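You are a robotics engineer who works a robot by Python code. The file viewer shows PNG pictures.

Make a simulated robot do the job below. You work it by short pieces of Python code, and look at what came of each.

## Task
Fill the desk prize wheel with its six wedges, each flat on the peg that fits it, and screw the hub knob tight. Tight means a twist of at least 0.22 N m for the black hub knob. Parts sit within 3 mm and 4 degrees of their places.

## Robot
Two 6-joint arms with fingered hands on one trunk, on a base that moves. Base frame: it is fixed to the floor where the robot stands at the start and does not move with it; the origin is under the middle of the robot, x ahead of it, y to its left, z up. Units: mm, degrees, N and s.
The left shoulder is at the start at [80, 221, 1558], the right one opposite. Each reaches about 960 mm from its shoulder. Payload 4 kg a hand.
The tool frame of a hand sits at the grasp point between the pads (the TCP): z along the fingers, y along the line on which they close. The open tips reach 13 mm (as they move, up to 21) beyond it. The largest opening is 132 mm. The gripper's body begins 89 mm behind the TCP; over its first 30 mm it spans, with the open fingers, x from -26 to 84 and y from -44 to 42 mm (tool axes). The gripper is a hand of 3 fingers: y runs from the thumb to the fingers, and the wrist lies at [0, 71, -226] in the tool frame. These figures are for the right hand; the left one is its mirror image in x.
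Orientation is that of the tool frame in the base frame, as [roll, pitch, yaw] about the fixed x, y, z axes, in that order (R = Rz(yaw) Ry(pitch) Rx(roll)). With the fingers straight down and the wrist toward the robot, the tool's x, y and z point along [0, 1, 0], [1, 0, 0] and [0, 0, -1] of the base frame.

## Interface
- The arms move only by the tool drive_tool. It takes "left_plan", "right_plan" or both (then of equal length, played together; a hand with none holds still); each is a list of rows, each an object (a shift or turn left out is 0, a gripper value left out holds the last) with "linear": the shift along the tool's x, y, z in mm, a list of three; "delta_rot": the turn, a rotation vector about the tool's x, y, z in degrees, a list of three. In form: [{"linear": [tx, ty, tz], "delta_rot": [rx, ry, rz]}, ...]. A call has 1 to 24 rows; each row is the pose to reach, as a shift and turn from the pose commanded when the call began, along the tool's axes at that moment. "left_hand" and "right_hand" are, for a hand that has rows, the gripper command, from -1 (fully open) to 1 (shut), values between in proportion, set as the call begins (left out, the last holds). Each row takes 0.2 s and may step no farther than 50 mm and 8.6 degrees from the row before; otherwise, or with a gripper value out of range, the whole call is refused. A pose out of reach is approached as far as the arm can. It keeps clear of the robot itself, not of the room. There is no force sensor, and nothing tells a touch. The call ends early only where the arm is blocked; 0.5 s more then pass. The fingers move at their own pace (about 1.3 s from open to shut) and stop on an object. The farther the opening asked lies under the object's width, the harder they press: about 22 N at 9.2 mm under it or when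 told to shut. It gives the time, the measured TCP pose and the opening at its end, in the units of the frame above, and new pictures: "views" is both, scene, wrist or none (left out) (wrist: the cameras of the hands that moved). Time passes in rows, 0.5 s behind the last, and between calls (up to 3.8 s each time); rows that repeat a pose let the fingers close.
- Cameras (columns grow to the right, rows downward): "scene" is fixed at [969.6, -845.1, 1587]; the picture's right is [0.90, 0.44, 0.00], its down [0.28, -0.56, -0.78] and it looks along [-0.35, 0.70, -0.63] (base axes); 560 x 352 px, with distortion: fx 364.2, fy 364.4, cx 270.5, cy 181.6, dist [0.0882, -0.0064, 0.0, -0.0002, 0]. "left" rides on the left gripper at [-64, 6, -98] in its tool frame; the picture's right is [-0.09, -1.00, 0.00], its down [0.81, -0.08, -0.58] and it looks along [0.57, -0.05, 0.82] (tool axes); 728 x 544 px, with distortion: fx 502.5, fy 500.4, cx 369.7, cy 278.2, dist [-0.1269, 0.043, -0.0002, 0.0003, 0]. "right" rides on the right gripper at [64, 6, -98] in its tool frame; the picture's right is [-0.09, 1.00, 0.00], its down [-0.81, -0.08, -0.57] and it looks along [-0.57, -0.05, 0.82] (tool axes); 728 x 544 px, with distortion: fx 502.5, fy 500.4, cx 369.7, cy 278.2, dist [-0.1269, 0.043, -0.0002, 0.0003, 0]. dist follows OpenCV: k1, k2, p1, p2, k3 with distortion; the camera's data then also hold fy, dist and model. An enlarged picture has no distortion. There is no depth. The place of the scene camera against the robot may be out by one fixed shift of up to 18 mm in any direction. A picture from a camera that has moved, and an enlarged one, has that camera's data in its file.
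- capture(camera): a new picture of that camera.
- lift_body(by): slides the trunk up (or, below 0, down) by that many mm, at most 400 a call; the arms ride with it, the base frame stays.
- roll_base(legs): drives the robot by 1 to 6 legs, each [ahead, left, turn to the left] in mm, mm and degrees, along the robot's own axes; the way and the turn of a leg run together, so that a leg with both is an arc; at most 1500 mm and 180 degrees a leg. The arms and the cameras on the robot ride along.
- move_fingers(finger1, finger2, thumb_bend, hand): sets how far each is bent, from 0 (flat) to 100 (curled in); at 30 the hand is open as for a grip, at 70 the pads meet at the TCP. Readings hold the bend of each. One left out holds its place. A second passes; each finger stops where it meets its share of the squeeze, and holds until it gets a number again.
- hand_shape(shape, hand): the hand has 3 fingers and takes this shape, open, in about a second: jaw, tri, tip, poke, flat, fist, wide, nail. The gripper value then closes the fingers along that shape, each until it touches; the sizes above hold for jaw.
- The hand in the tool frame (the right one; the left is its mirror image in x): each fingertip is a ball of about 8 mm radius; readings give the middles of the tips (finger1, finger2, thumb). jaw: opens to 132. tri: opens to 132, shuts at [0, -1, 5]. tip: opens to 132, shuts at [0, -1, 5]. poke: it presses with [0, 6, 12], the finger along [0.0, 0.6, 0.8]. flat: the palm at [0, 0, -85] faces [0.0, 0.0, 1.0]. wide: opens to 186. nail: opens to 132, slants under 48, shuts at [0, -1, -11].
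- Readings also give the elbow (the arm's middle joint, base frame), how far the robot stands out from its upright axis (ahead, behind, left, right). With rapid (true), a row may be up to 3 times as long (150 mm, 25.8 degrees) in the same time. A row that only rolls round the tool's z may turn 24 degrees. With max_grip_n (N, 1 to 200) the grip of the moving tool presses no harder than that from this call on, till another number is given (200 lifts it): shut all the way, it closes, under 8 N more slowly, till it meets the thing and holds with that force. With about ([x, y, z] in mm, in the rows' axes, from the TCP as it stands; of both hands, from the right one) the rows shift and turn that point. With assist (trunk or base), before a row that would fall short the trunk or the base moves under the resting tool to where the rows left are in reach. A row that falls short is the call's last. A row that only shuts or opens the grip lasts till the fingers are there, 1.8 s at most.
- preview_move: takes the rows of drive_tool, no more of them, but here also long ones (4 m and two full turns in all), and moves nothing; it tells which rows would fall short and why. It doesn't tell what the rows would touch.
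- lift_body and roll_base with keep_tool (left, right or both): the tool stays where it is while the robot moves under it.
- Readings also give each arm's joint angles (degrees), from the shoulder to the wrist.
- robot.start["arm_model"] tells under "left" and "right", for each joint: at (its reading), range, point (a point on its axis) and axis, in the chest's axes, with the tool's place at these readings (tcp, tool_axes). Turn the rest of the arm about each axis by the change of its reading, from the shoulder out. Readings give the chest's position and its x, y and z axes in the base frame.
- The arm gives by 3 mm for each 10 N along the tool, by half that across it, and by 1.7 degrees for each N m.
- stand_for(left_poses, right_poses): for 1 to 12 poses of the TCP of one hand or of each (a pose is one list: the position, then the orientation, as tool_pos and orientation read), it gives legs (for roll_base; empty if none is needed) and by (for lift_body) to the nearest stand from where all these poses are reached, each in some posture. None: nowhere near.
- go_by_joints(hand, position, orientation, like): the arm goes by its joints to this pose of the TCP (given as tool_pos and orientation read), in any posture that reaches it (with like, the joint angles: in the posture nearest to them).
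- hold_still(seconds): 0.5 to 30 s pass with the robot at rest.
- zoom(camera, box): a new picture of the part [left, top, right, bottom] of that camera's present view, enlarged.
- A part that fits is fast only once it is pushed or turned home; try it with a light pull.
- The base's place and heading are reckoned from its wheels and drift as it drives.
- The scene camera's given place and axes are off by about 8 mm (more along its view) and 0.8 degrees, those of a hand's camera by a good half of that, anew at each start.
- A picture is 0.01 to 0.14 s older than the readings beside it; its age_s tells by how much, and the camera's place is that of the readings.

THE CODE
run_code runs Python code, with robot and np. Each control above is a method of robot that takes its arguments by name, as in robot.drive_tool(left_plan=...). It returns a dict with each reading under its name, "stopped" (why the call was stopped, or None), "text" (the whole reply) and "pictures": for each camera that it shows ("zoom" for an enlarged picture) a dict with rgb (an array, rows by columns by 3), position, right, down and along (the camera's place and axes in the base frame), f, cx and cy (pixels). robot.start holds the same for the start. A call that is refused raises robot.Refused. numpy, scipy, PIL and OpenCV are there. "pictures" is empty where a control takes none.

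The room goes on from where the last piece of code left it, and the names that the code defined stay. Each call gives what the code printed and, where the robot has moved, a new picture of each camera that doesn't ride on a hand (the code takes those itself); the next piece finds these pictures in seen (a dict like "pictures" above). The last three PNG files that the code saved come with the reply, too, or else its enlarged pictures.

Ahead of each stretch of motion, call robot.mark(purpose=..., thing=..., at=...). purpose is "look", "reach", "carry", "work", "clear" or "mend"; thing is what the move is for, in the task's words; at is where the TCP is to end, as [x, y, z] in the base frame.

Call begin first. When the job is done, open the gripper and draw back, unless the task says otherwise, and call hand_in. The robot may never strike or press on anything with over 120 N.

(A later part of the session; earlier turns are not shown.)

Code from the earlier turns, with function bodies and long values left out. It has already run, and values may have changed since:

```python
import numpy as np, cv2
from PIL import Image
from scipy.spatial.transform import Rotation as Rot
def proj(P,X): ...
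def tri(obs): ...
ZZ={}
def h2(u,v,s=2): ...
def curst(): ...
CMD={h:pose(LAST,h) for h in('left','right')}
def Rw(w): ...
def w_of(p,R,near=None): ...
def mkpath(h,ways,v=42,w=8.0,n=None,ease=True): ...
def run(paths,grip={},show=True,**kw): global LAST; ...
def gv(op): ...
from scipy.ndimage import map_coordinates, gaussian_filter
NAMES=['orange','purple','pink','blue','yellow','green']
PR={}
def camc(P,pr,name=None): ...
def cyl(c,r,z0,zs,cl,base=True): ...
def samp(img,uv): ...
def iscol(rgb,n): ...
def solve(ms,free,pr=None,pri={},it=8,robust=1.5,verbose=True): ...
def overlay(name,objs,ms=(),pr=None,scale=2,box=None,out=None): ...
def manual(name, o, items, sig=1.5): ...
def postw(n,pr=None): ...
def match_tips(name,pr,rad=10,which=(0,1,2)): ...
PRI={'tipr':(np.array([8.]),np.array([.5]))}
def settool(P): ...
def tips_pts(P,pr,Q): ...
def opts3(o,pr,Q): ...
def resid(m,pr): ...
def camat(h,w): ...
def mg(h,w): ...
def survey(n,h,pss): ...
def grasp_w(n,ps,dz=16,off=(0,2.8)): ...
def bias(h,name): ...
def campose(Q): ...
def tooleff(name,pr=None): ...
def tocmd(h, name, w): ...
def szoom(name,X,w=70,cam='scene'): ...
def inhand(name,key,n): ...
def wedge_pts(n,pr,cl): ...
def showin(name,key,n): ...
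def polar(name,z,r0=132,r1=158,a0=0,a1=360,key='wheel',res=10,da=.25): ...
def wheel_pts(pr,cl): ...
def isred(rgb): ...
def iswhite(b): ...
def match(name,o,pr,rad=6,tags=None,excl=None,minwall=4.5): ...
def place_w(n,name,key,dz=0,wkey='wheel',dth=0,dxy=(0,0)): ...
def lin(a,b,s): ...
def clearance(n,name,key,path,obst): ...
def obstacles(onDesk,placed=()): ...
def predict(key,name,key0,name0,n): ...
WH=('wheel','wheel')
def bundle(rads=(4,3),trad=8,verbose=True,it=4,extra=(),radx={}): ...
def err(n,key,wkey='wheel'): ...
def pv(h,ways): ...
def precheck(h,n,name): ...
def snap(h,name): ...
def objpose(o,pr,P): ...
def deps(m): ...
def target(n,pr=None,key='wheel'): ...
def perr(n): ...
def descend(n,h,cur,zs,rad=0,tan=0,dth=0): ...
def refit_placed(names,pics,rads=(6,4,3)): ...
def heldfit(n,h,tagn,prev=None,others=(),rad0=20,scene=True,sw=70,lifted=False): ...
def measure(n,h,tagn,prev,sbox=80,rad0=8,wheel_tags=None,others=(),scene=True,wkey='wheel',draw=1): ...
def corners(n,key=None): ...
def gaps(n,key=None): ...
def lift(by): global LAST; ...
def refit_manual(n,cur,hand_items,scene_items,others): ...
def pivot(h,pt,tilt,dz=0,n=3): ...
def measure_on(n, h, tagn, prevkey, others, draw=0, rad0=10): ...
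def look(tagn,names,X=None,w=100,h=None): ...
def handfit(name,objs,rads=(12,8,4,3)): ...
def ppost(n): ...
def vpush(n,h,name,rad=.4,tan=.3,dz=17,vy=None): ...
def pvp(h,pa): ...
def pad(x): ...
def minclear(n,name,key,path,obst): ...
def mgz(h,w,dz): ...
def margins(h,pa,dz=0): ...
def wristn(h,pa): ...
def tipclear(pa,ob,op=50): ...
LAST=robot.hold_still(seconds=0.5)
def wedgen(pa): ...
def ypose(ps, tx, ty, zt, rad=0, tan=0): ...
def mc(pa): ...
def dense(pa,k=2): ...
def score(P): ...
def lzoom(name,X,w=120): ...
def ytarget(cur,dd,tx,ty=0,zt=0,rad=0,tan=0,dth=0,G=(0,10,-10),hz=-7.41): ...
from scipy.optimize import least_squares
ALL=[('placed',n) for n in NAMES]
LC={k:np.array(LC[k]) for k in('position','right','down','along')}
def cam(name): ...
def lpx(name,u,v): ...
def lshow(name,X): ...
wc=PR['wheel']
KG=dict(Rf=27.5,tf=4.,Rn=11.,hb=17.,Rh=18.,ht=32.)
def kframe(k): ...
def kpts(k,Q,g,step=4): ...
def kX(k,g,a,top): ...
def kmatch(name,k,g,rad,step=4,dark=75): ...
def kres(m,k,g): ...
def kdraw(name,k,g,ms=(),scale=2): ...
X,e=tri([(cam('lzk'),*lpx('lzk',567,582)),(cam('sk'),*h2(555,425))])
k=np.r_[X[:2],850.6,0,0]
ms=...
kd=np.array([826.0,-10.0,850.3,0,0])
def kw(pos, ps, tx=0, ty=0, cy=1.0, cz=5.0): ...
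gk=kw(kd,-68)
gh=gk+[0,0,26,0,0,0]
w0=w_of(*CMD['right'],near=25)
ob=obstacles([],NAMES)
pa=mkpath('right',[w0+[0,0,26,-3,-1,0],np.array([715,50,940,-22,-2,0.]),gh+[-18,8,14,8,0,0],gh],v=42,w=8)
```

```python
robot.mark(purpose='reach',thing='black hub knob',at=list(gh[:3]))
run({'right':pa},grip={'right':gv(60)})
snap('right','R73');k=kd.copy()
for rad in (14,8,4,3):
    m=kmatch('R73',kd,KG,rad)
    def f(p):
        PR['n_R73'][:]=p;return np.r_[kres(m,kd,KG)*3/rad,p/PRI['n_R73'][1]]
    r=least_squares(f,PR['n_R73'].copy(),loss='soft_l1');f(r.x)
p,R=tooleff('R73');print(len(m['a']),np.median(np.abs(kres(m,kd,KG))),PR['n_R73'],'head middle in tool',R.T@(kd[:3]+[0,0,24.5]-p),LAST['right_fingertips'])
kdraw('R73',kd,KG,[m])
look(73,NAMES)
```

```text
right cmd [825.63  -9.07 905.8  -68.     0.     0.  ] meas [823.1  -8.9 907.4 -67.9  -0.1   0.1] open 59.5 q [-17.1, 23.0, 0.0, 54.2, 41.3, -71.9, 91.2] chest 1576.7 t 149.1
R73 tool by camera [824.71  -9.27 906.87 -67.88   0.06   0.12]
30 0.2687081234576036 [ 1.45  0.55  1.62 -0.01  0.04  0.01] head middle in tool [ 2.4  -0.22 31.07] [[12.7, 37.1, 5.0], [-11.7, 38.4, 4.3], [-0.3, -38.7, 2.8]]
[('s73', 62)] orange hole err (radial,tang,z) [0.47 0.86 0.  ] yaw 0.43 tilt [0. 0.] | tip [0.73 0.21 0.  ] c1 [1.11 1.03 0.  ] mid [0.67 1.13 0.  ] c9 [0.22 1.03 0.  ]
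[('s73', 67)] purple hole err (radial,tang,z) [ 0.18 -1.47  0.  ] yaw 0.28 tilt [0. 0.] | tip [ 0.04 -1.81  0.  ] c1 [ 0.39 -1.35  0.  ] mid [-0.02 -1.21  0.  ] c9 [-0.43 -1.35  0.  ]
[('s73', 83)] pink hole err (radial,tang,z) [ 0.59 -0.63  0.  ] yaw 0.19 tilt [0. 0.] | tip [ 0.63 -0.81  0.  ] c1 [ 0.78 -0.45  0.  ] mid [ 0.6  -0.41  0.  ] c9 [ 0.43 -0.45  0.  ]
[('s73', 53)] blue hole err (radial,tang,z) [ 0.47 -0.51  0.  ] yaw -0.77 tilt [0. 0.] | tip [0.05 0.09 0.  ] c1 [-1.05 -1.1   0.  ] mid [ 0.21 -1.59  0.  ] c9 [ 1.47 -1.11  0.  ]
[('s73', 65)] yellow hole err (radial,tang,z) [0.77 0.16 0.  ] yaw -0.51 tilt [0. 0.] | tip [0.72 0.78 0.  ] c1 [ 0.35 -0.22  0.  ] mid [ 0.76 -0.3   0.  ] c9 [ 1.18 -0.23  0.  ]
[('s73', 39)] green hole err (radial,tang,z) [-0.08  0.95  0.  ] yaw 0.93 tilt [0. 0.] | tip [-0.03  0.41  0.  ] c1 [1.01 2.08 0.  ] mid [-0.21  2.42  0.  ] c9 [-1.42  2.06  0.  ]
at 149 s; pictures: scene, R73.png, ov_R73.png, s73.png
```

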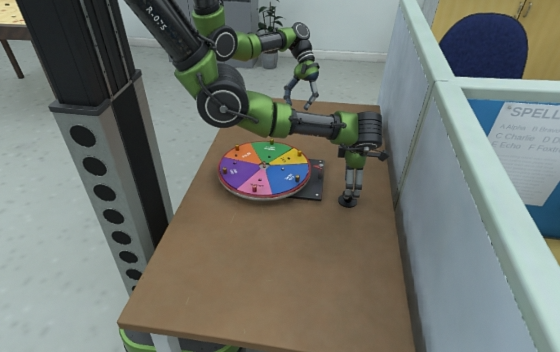

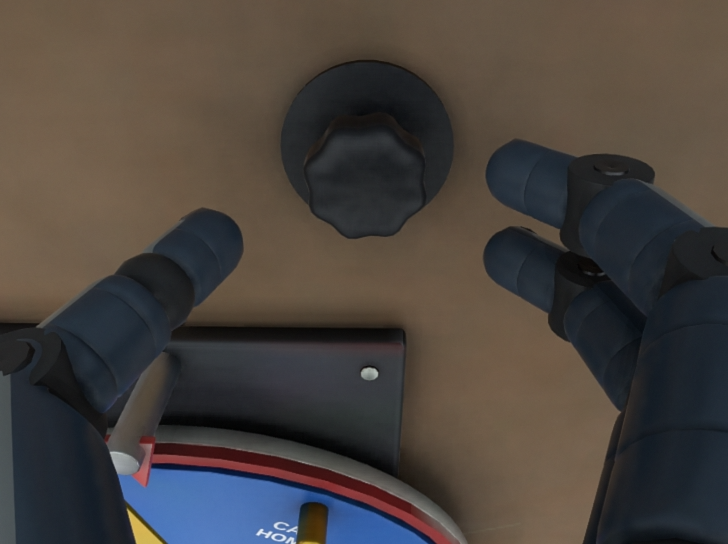

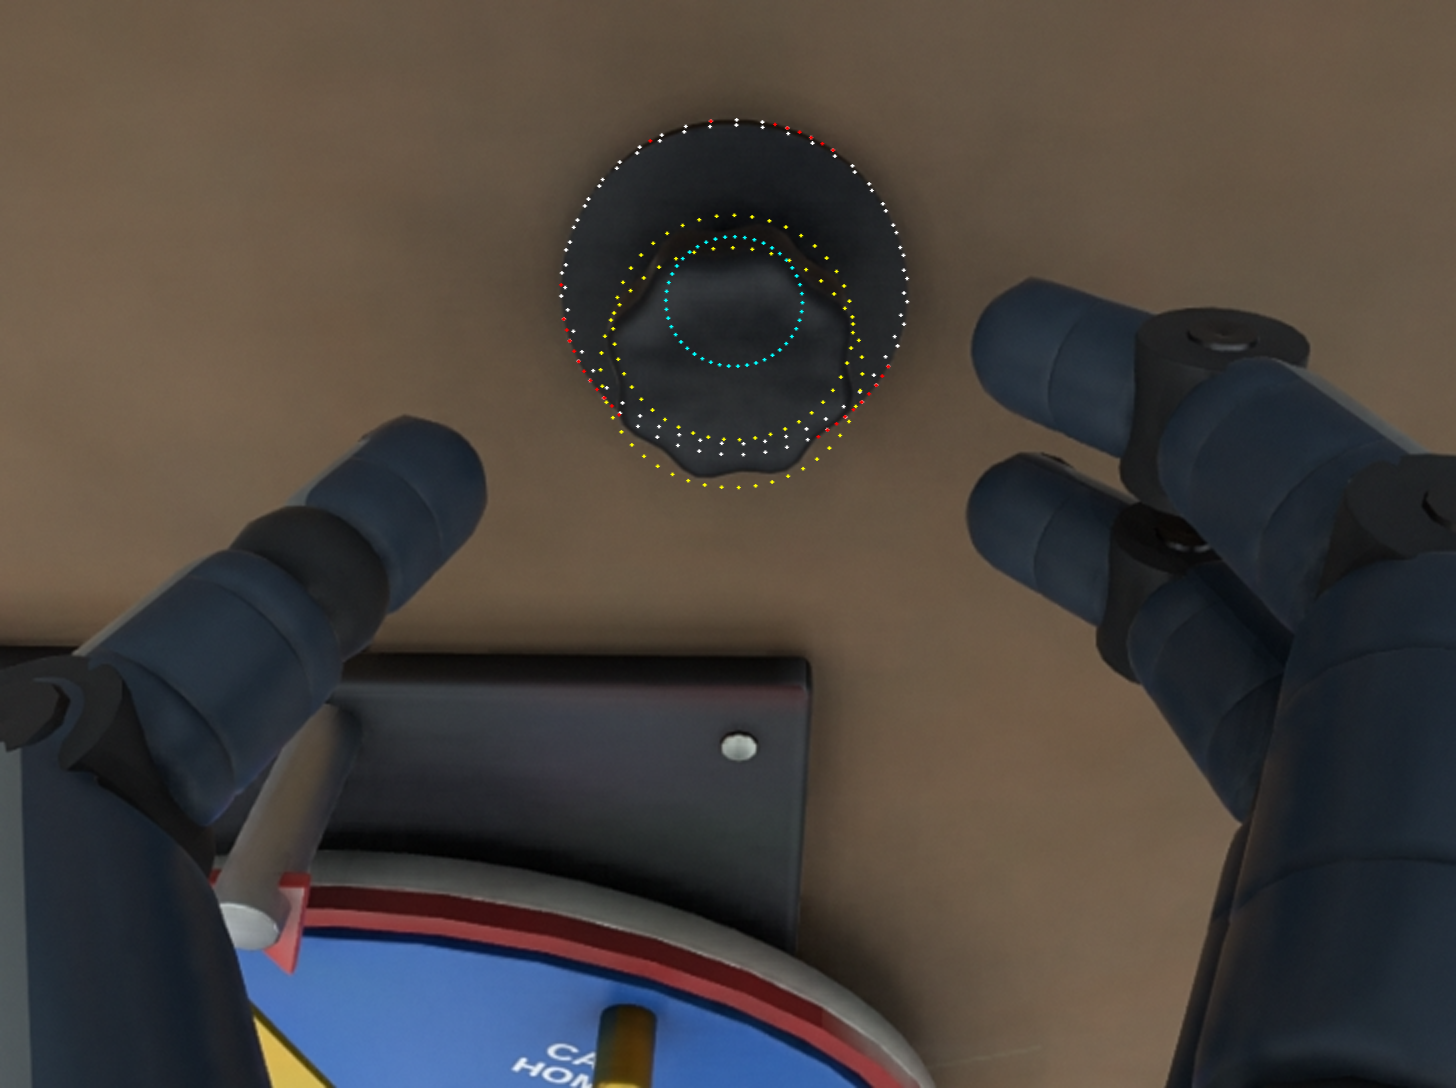

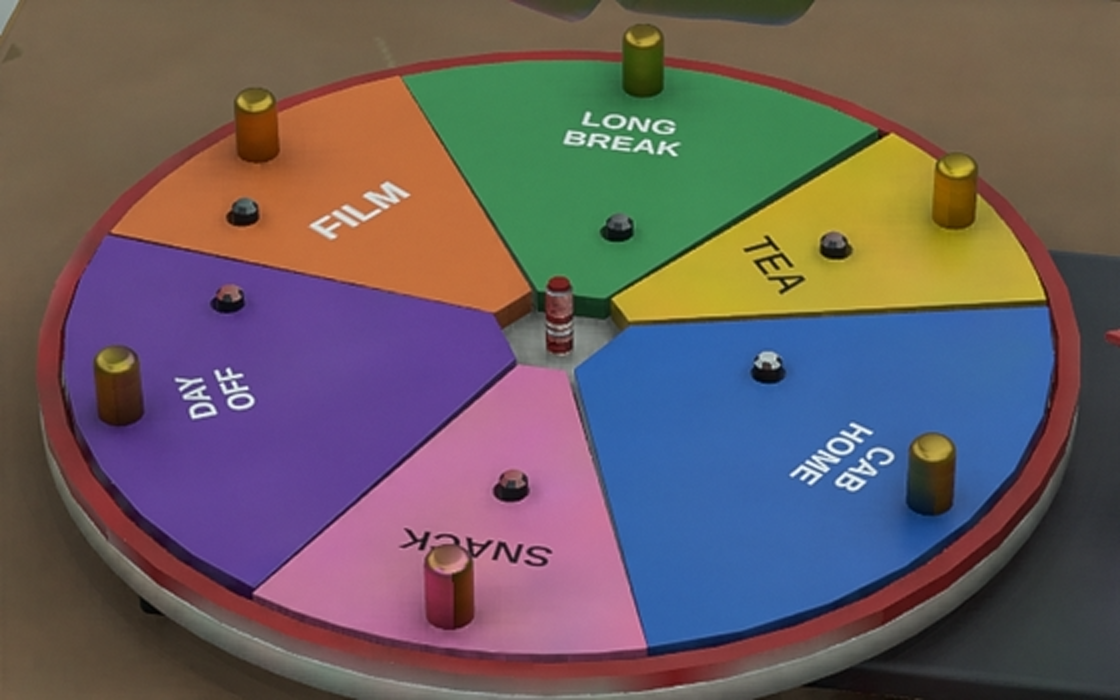

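```python
g=tocmd('right','R73',kw(kd,-68));print(g)
robot.mark(purpose='reach',thing='black hub knob',at=list(g[:3]))
w0=w_of(*CMD['right'],near=-68)
run({'right':[lin(w0,g,s) for s in (.4,.8,1)]})
def handknob(name,k):
    for rad in (14,8,4,3):
        m=kmatch(name,k,KG,rad)
        def f(p):
            PR['n_'+name][:]=p;return np.r_[kres(m,k,KG)*3/rad,p/PRI['n_'+name][1]]
        r=least_squares(f,PR['n_'+name].copy(),loss='soft_l1');f(r.x)
    p,R=tooleff(name);print(len(m['a']),np.median(np.abs(kres(m,k,KG))),PR['n_'+name],'head middle in tool',R.T@(k[:3]+[0,0,24.5]-p));return m
snap('right','R74');m=handknob('R74',kd);kdraw('R74',kd,KG,[m]);lzoom('lz74',[826,-10,872],130)
```

```text
[827.44  -7.01 879.73 -68.13  -0.02  -0.11]
right cmd [827.44  -7.01 879.73 -68.13  -0.02  -0.11] meas [825.1  -7.9 881.3 -68.2  -0.   -0.2] open 59.5 q [-17.2, 26.0, 0.0, 44.6, 42.8, -66.8, 87.0] chest 1576.7 t 150.2
R74 tool by camera [825.03  -9.   881.61 -68.25  -0.03  -0.01]
43 0.29505319758697623 [ 0.89 -1.44  1.82  0.02  0.04  0.01] head middle in tool [0.46 0.3  4.47]
Traceback (most recent call last):
  File "code152", line 12, in <module>
    snap('right','R74');m=handknob('R74',kd);kdraw('R74',kd,KG,[m]);lzoom('lz74',[826,-10,872],130)
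                                                                    ~~~~~^^^^^^^^^^^^^^^^^^^^^^^^^^
  File "code141", line 10, in lzoom
    P_=dict(robot.zoom(camera='left',box=[float(a) for a in(u-w/2,v-w*.374,u+w/2,v+w*.374)])['pictures']['zoom']);P_['hand']='left';ZZ[name]=P_
            ~~~~~~~~~~^^^^^^^^^^^^^^^^^^^^^^^^^^^^^^^^^^^^^^^^^^^^^^^^^^^^^^^^^^^^^^^^^^^^^^
Refused: 729.4842585003153 is not a number from 0 to 728
at 150 s; pictures: scene, R74.png, ov_R74.png
```

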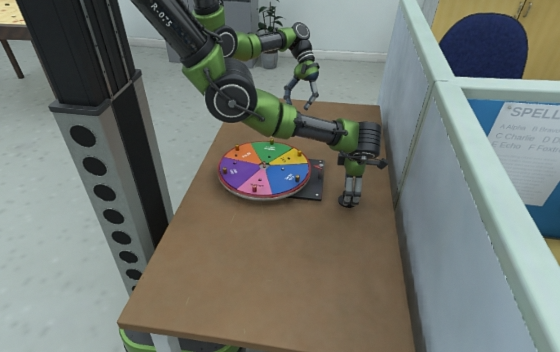

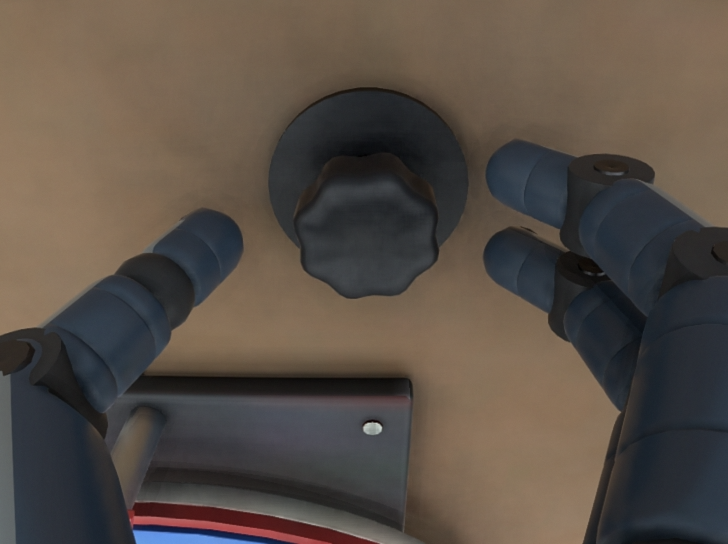

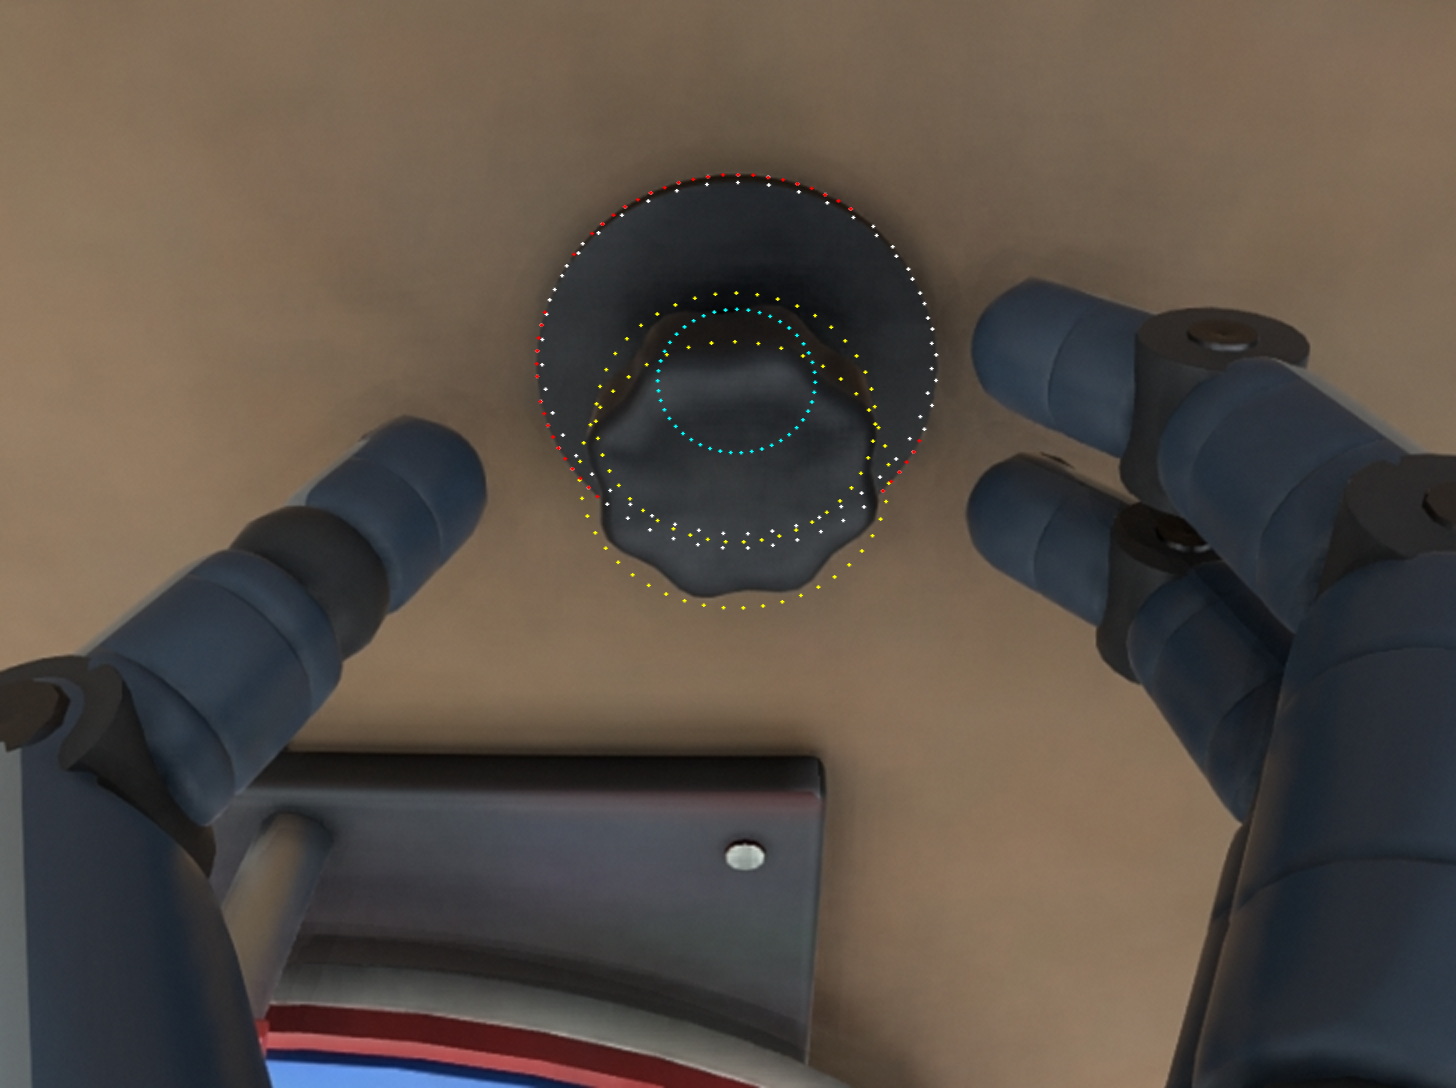

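```python
w0=w_of(*CMD['right'],near=-68)
run({'right':[w0]*5},grip={'right':1});print(LAST['right_fingertips'],LAST['right_bend'])
def kfit(names,k,rads=(14,8,5,4),free_n=None,pri=(10,10,10,6,6)):
    k0=np.array(k,float);k=k0.copy()
    for rad in rads:
        ms=[kmatch(nm,k,KG,rad*(1 if nm[0]=='R' else 1.5)) for nm in names]
        def f(p):
            if free_n:PR['n_'+free_n][:]=p[5:]
            return np.concatenate([kres(m,p[:5],KG)*min(4/rad,1) for m in ms]+[(p[:5]-k0)/pri]+([p[5:]/PRI['n_'+free_n][1]] if free_n else []))
        r=least_squares(f,np.r_[k,PR['n_'+free_n]] if free_n else k,loss='soft_l1');f(r.x);k=r.x[:5]
    print('knob',k.round(2),[(m['name'],len(m['a']),round(float(np.median(np.abs(kres(m,k,KG)))),2) if len(m['a']) else None) for m in ms]);return k,ms
def kin(name,k):
    p,R=tooleff(name);t,Rk=kframe(k);a=R.T@(t-p);b=R.T@Rk[:,2];print(name,'underside in tool',a.round(2),'head middle',(a+24.5*b).round(2),'axis lean',np.degrees(b[:2]).round(2));return a,b
snap('right','R75');lzoom('lz75',[826,-10,872],110);szoom('s75',np.r_[826,-10,868],40)
PR['n_R75'][:]=PR['n_R74']
k,ms=kfit(['R75','lz75','s75'],kd,free_n='R75');KIN=kin('R75',k);kdraw('R75',k,KG,ms)
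```

```text
right cmd [827.44  -7.01 879.73 -68.13  -0.02  -0.11] meas [825.3  -7.9 881.2 -68.2  -0.   -0.1] open 28.0 q [-17.2, 26.1, 0.0, 44.5, 42.8, -66.7, 87.0] chest 1576.7 t 152.4
[[12.5, 21.1, 5.3], [-12.3, 21.1, 4.9], [0.8, -21.5, 3.3]] [62.0, 62.0, 61.0]
R75 tool by camera [825.17  -8.97 881.58 -68.25  -0.02   0.01]
knob [825.75  -9.58 850.63  -0.19  -0.58] [('R75', 18, 0.25), ('lz75', 65, 0.82), ('s75', 28, 1.39)]
R75 underside in tool [ 0.11  0.01 30.27] head middle [-0.08 -0.14  5.77] axis lean [-0.45 -0.35]
at 152 s; pictures: scene, lz75.png, s75.png, ov_R75.png
```

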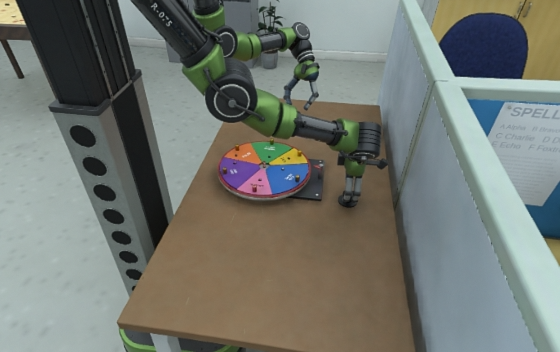

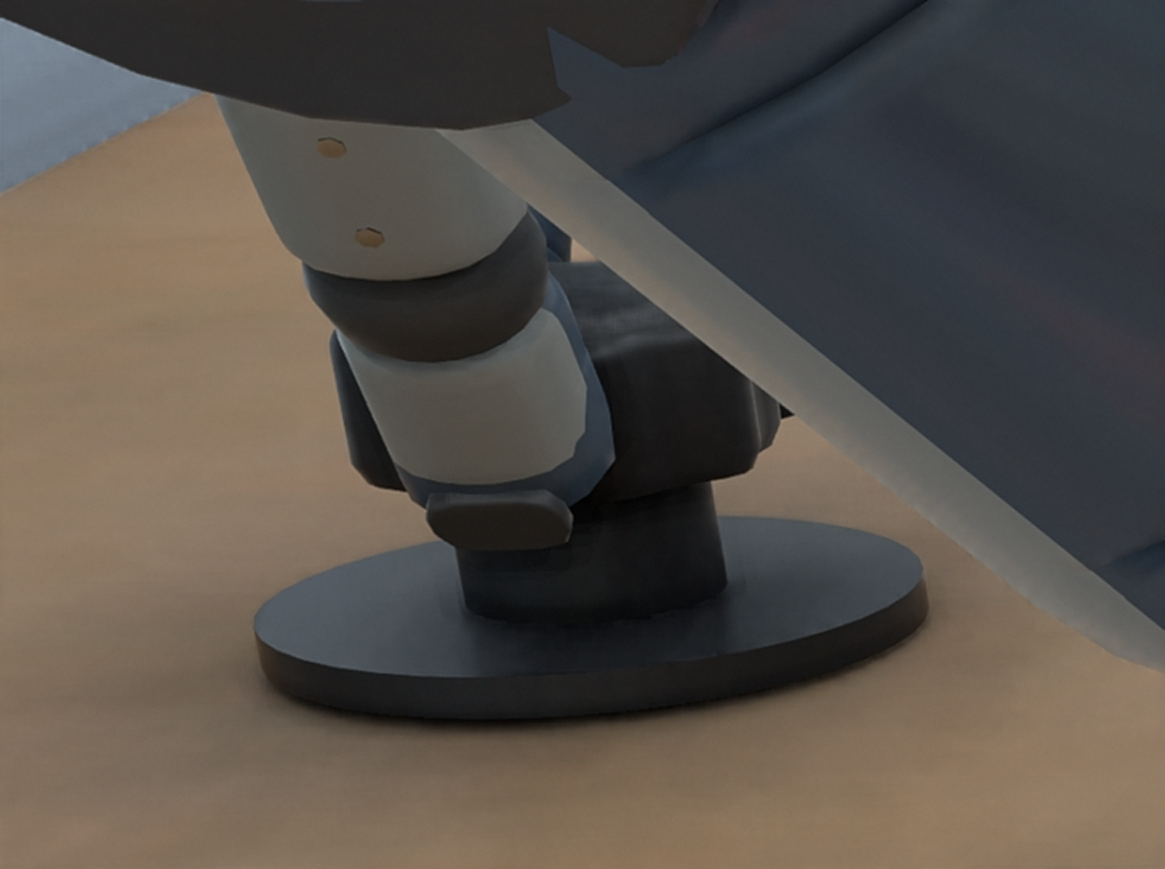

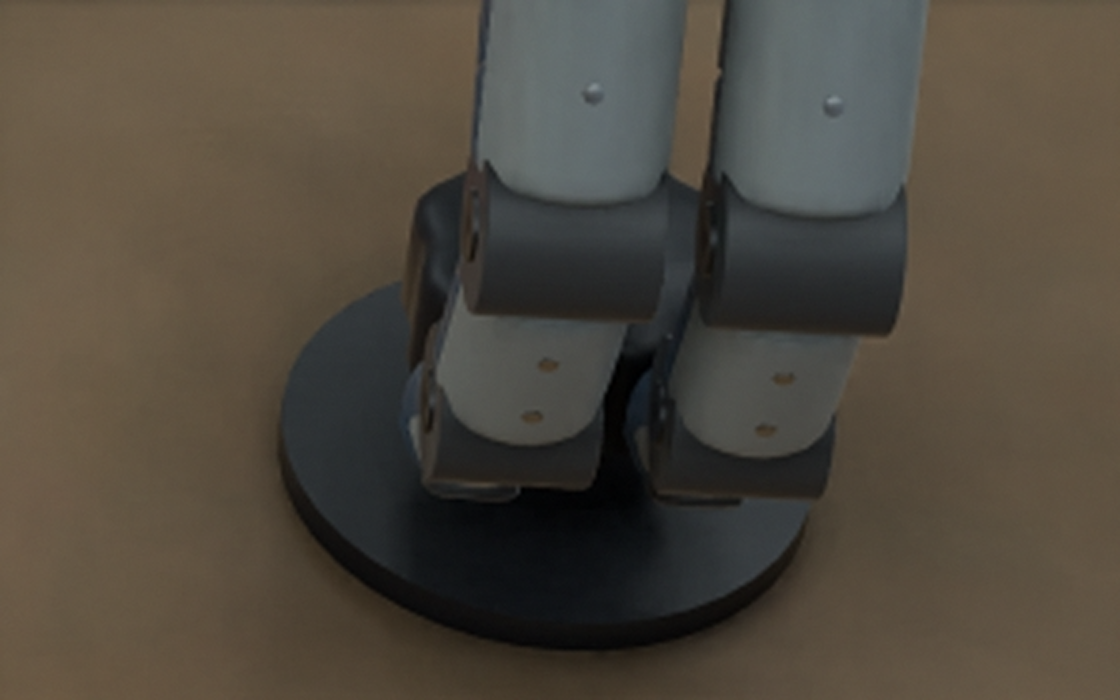

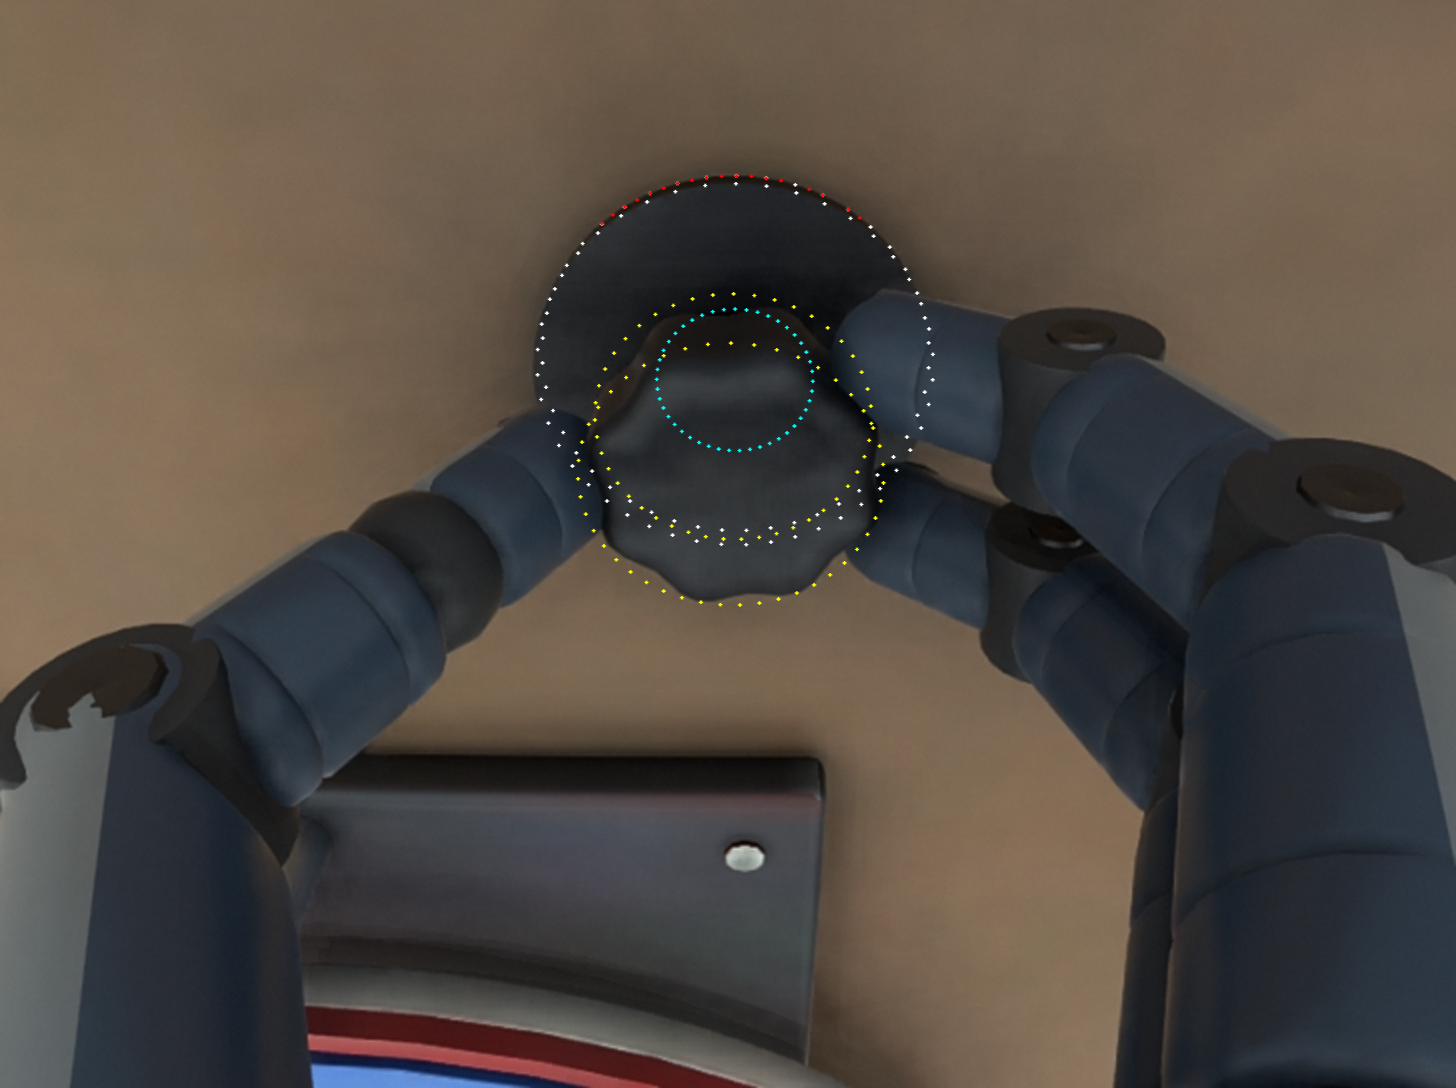

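```python
wc=PR['wheel'];hov=np.r_[wc[0]+1.5,wc[1]+.5,940.,2,0,0]
w0=w_of(*CMD['right'],near=-68)
pa=mkpath('right',[w0+[-8,0,40,5,0,0],np.array([735,-10,954,-42,0,0.]),np.array([610,-7,953,-12,0,0.]),hov],v=38,w=7.5)
ob=obstacles([],NAMES);ob.pop('knob');OB=np.array(list(ob.values())+[(690,-10,110,862)])
def kclear(pa):
    out=[]
    for x in pa:
        dd=np.hypot(x[0]-OB[:,0],x[1]-OB[:,1])-OB[:,2]-28;dzv=x[2]-30.3-OB[:,3];out.append(np.where(dd<0,dzv,np.hypot(dd,np.maximum(dzv,0))).min())
    return np.array(out)
m=margins('right',pa);t=pvp('right',pa);print(len(pa),m,kclear(dense(pa)).round(),t)
if 'every row' in t and kclear(dense(pa)).min()>4:
    robot.mark(purpose='carry',thing='black hub knob',at=list(hov[:3]))
    run({'right':pa});print(LAST['right_fingertips'])
    snap('right','R76');lzoom('lz76',[wc[0],wc[1],912],130);szoom('s76',np.r_[wc[:2],905],40)
    p,R=tooleff('R76');k=np.r_[p+R@KIN[0],0,0]
    k,ms=kfit(['lz76','s76'],k);print('offset from stud',k[:2]-wc[:2],'gap',k[2]-904.3);kdraw('lz76',k,KG,ms);kdraw('s76',k,KG,ms)
```

```text
11 [44.1 35.4 28.6 23.3 19.4 16.1 13.2 10.6  8.4  7.4  7.2] [ 8. 22. 37. 45. 46. 34. 25. 19. 15. 15. 16. 15. 15. 15. 19. 29. 26. 14.
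 10.  8.  5.] every row is in reach
right cmd [548.14  -5.28 940.     2.     0.     0.  ] meas [547.2  -6.7 941.5   1.9  -0.3  -0. ] open 28.3 q [-45.4, 3.9, 0.0, 86.2, 36.1, -107.9, 67.2] chest 1577.4 t 155.2
[[12.5, 21.1, 5.3], [-12.3, 21.1, 4.9], [0.8, -21.5, 3.3]]
R76 tool by camera [547.21  -5.57 940.86   1.87  -0.13   0.11]
knob [547.85  -5.66 912.58   0.23   1.58] [('lz76', 69, 0.39), ('s76', 40, 1.91)]
offset from stud [1.21 0.12] gap 8.279843694079545
at 155 s; pictures: scene, s76.png, ov_lz76.png, ov_s76.png
```

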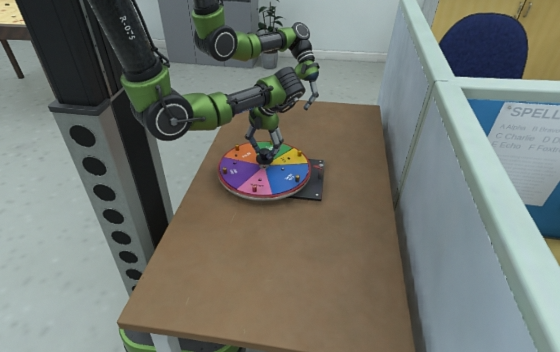

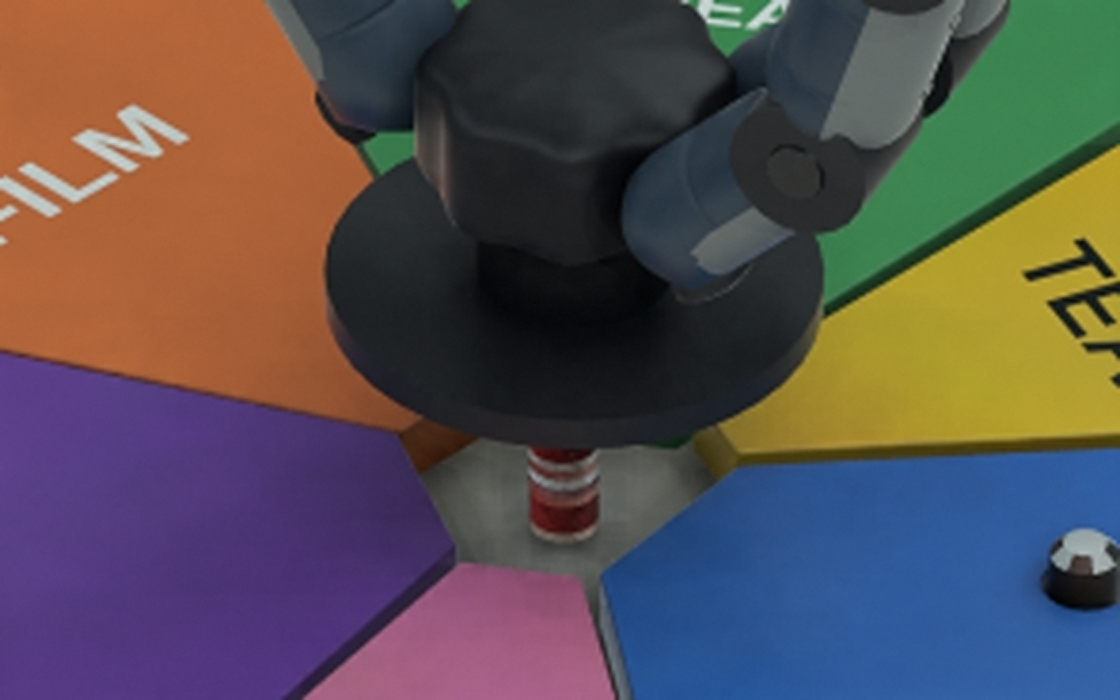

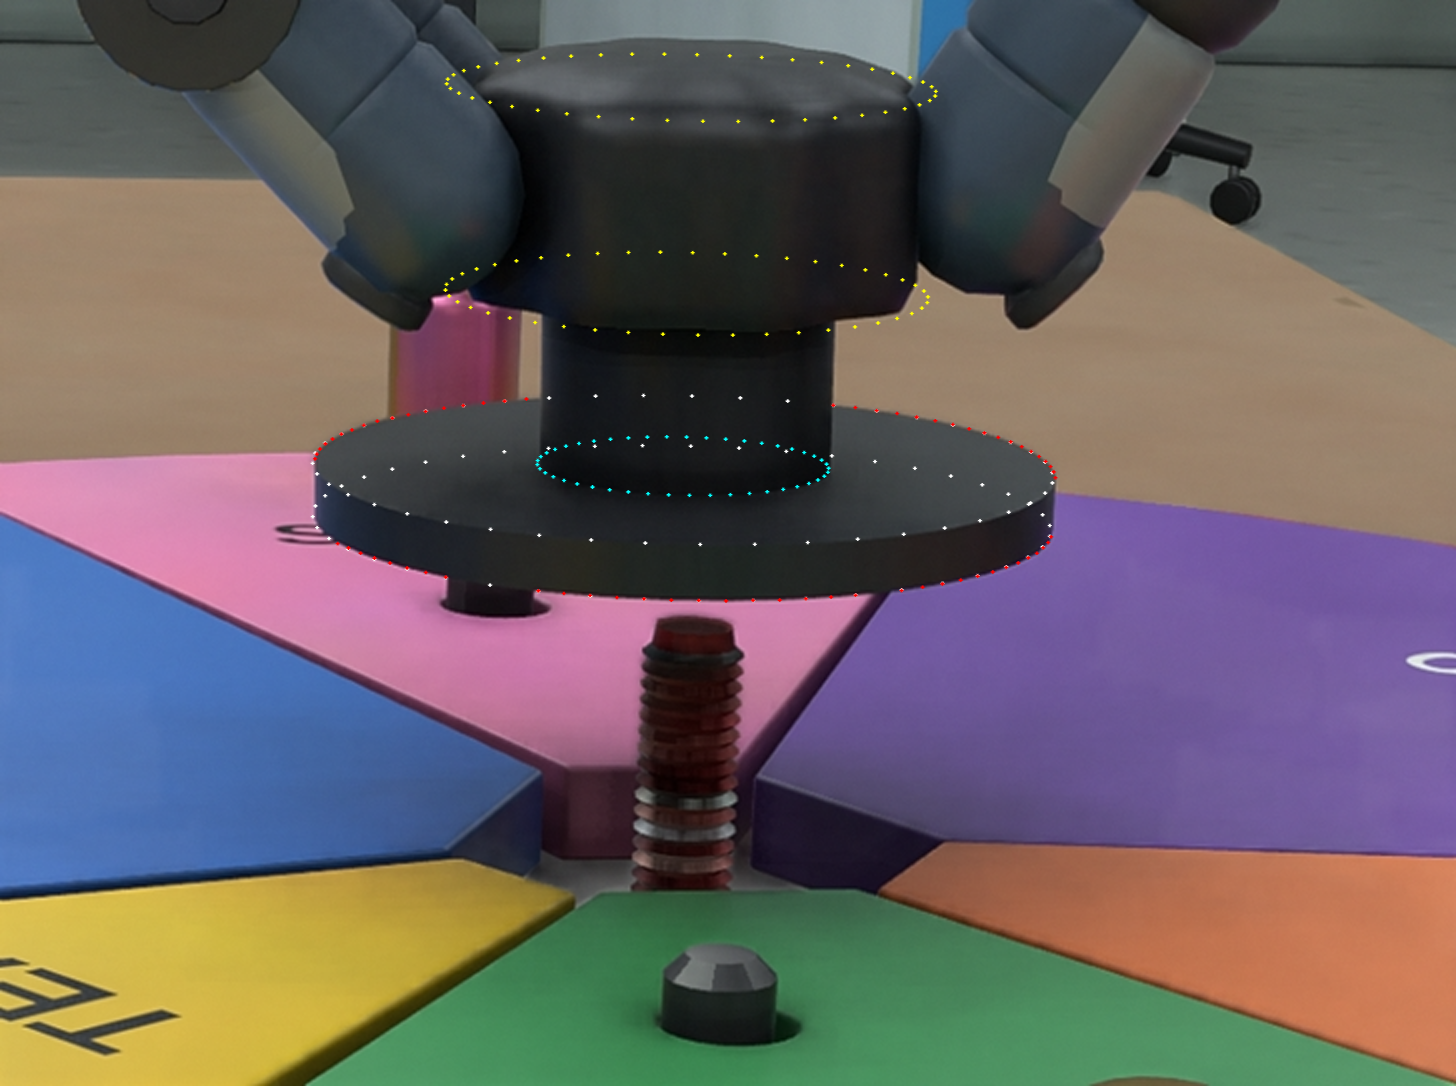

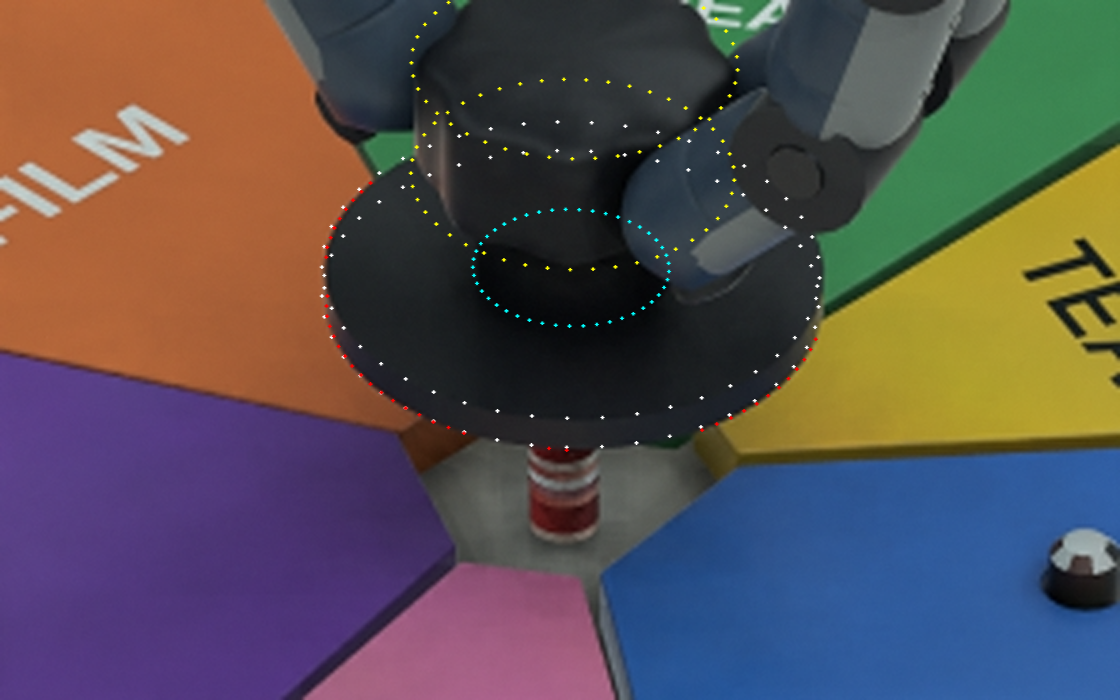

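```python
ms=handfit('R76',[WH]+ALL,rads=(10,6,4,3))
p,R=tooleff('R76');print('true tool',w_of(p,R),'knob by earlier grip',p+R@KIN[0])
k2,ms2=kfit(['R76','lz76'],k,rads=(6,4,3));print(k2[:2]-wc[:2]);kin('R76',k2)
k3,ms3=kfit(['R76','lz76','s76'],k,rads=(6,4,3));print(k3[:2]-wc[:2]);KIN=kin('R76',k3)
kdraw('R76',k3,KG,ms3+ms)
```

```text
[('wheel', 29, 0.15), ('orange', 27, 0.05), ('purple', 43, 1.33), ('pink', 56, 0.1), ('blue', 5, 0.33), ('yellow', 14, 0.03), ('green', 20, 0.07)] n [ 0.39  0.26  0.52 -0.14  0.12  0.12]
true tool [547.82  -6.38 940.74   1.84  -0.28  -0.05] knob by earlier grip [547.97  -6.29 910.47]
knob [547.76  -6.23 912.48   0.19   1.53] [('R76', 28, 1.41), ('lz76', 70, 0.13)]
[ 1.12 -0.44]
R76 underside in tool [ 0.18 -0.19 28.26] head middle [0.05 0.58 3.77] axis lean [-0.29  1.8 ]
knob [547.85  -5.94 912.53   0.19   1.58] [('R76', 28, 0.8), ('lz76', 70, 0.32), ('s76', 41, 1.83)]
[ 1.21 -0.16]
R76 underside in tool [ 0.46 -0.09 28.21] head middle [0.34 0.7  3.72] axis lean [-0.29  1.86]
at 155 s; pictures: ov_R76.png
```

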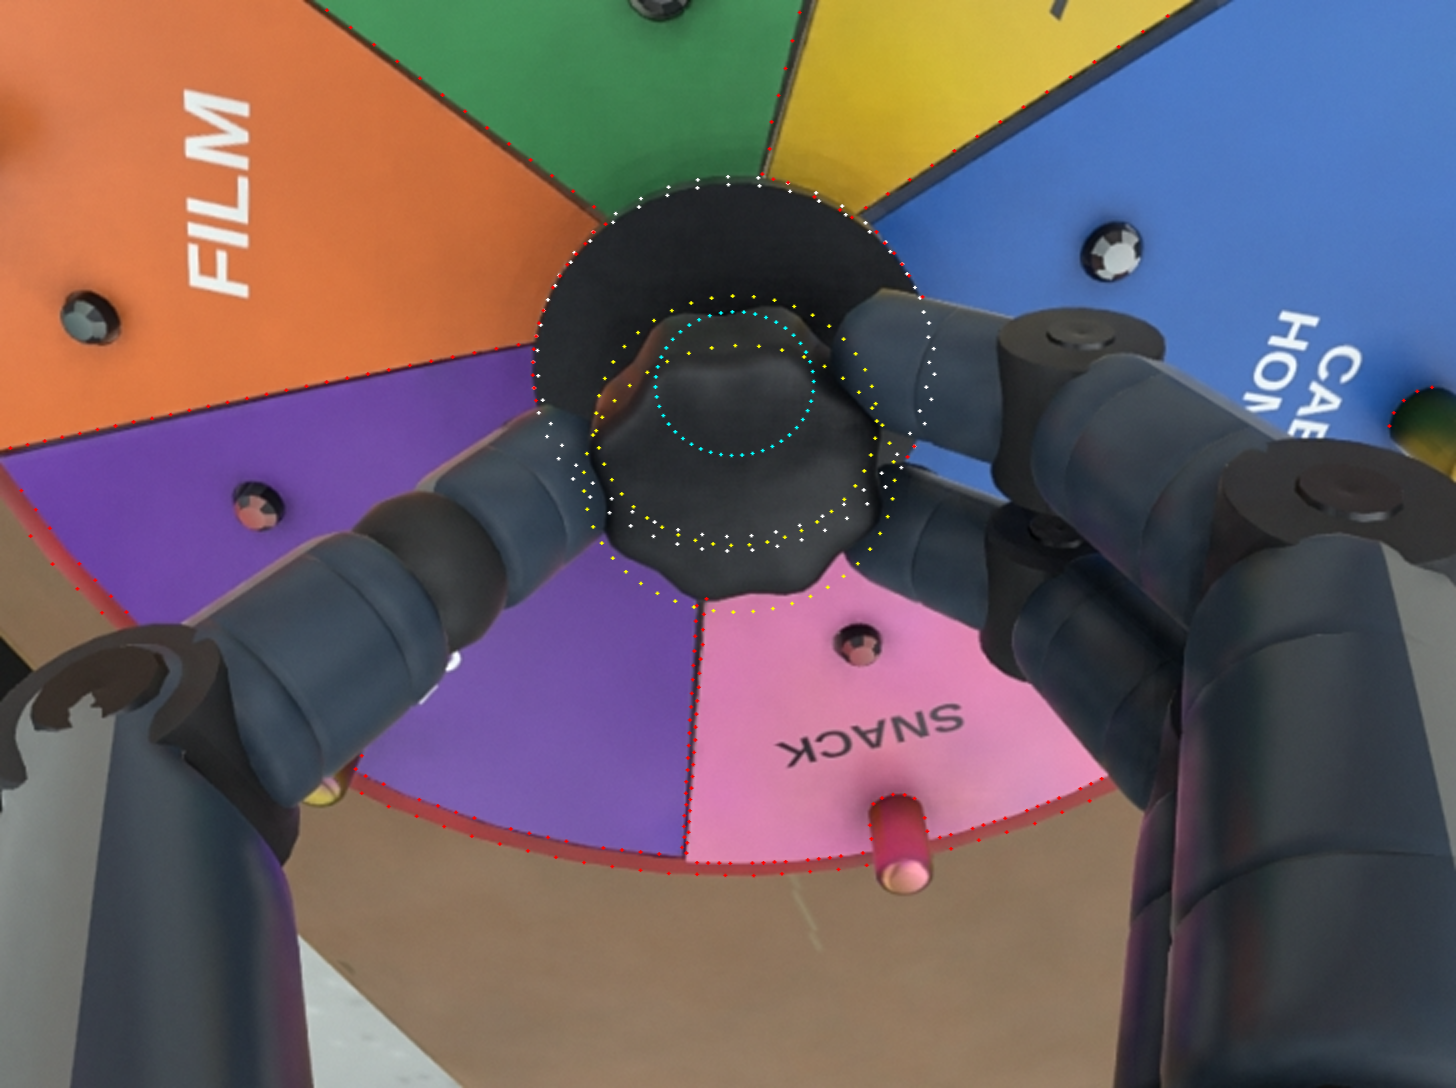

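```python
w0=w_of(*CMD['right'],near=0);U=np.array([0.3,-0.1,28.25])
u0=w0[:3]+Rw(w0)@U
def kcmd(u,ps,tx,ty): R=Rw(np.r_[0,0,0,ps,tx,ty]);return np.r_[np.array(u)-R@U,ps,tx,ty]
TX,TY=-1.5,-0.15
pa=[kcmd(u0+[-1.15*s,0.3*s,z],2,TX*s,TY*s) for s,z in((.8,-3.5),(1,-7),(1,-9.5),(1,-11))]
robot.mark(purpose='carry',thing='black hub knob',at=list(pa[-1][:3]))
run({'right':pa})
def kmeas(num,k,draw=1,hand=True):
    a,b,c_='R%d'%num,'lz%d'%num,'s%d'%num
    snap('right',a);szoom(c_,np.r_[wc[:2],905],40);lzoom(b,[wc[0],wc[1],908],130)
    handfit(a,[WH]+[x for x in ALL],rads=(10,6,4,3));p,R=tooleff(a);print('true tool',w_of(p,R).round(2),'cmd',w_of(*CMD['right']).round(2))
    k,ms=kfit([b],k,rads=(20,10),pri=(3,.7,10,3,3))
    k,ms=kfit([a,b,c_],k,rads=(8,5,4));print('offset from stud',(k[:2]-wc[:2]).round(2),'underside over wedges %.2f'%(k[2]-888.07),'under stud top %.2f'%(904.3-k[2]));kin(a,k)
    if draw:kdraw(b,k,KG,ms)
    return k
k=kmeas(77,np.r_[wc[:2],902,0,0])
```

```text
right cmd [546.25  -4.93 928.99   2.    -1.5   -0.15] meas [543.   -5.2 931.1   1.8  -1.3  -0.1] open 28.3 q [-46.4, 3.8, 0.0, 84.9, 35.0, -105.9, 67.0] chest 1577.4 t 156.2
R77 tool by camera [544.6   -6.9  931.22   1.9   -1.27  -0.12]
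[('wheel', 28, 0.17), ('orange', 25, 0.15), ('purple', 41, 0.88), ('pink', 35, 0.11), ('blue', 3, 0.49), ('yellow', 15, 0.04), ('green', 19, 0.36)] n [ 0.21 -1.57 -0.05 -0.11 -0.    0.13]
true tool [544.9   -5.8  930.48   1.79  -1.33  -0.24] cmd [546.25  -4.93 928.99   2.    -1.5   -0.15]
knob [545.47  -5.59 902.46  -0.46   0.39] [('lz77', 64, 0.23)]
knob [545.52  -5.87 902.4   -0.49   0.4 ] [('R77', 27, 1.53), ('lz77', 64, 0.31), ('s77', 44, 1.88)]
offset from stud [-1.12 -0.08] underside over wedges 14.33 under stud top 1.90
R77 underside in tool [ 0.03 -0.03 28.1 ] head middle [0.13 0.72 3.61] axis lean [0.24 1.75]
at 156 s; pictures: scene, s77.png, lz77.png, ov_lz77.png
```

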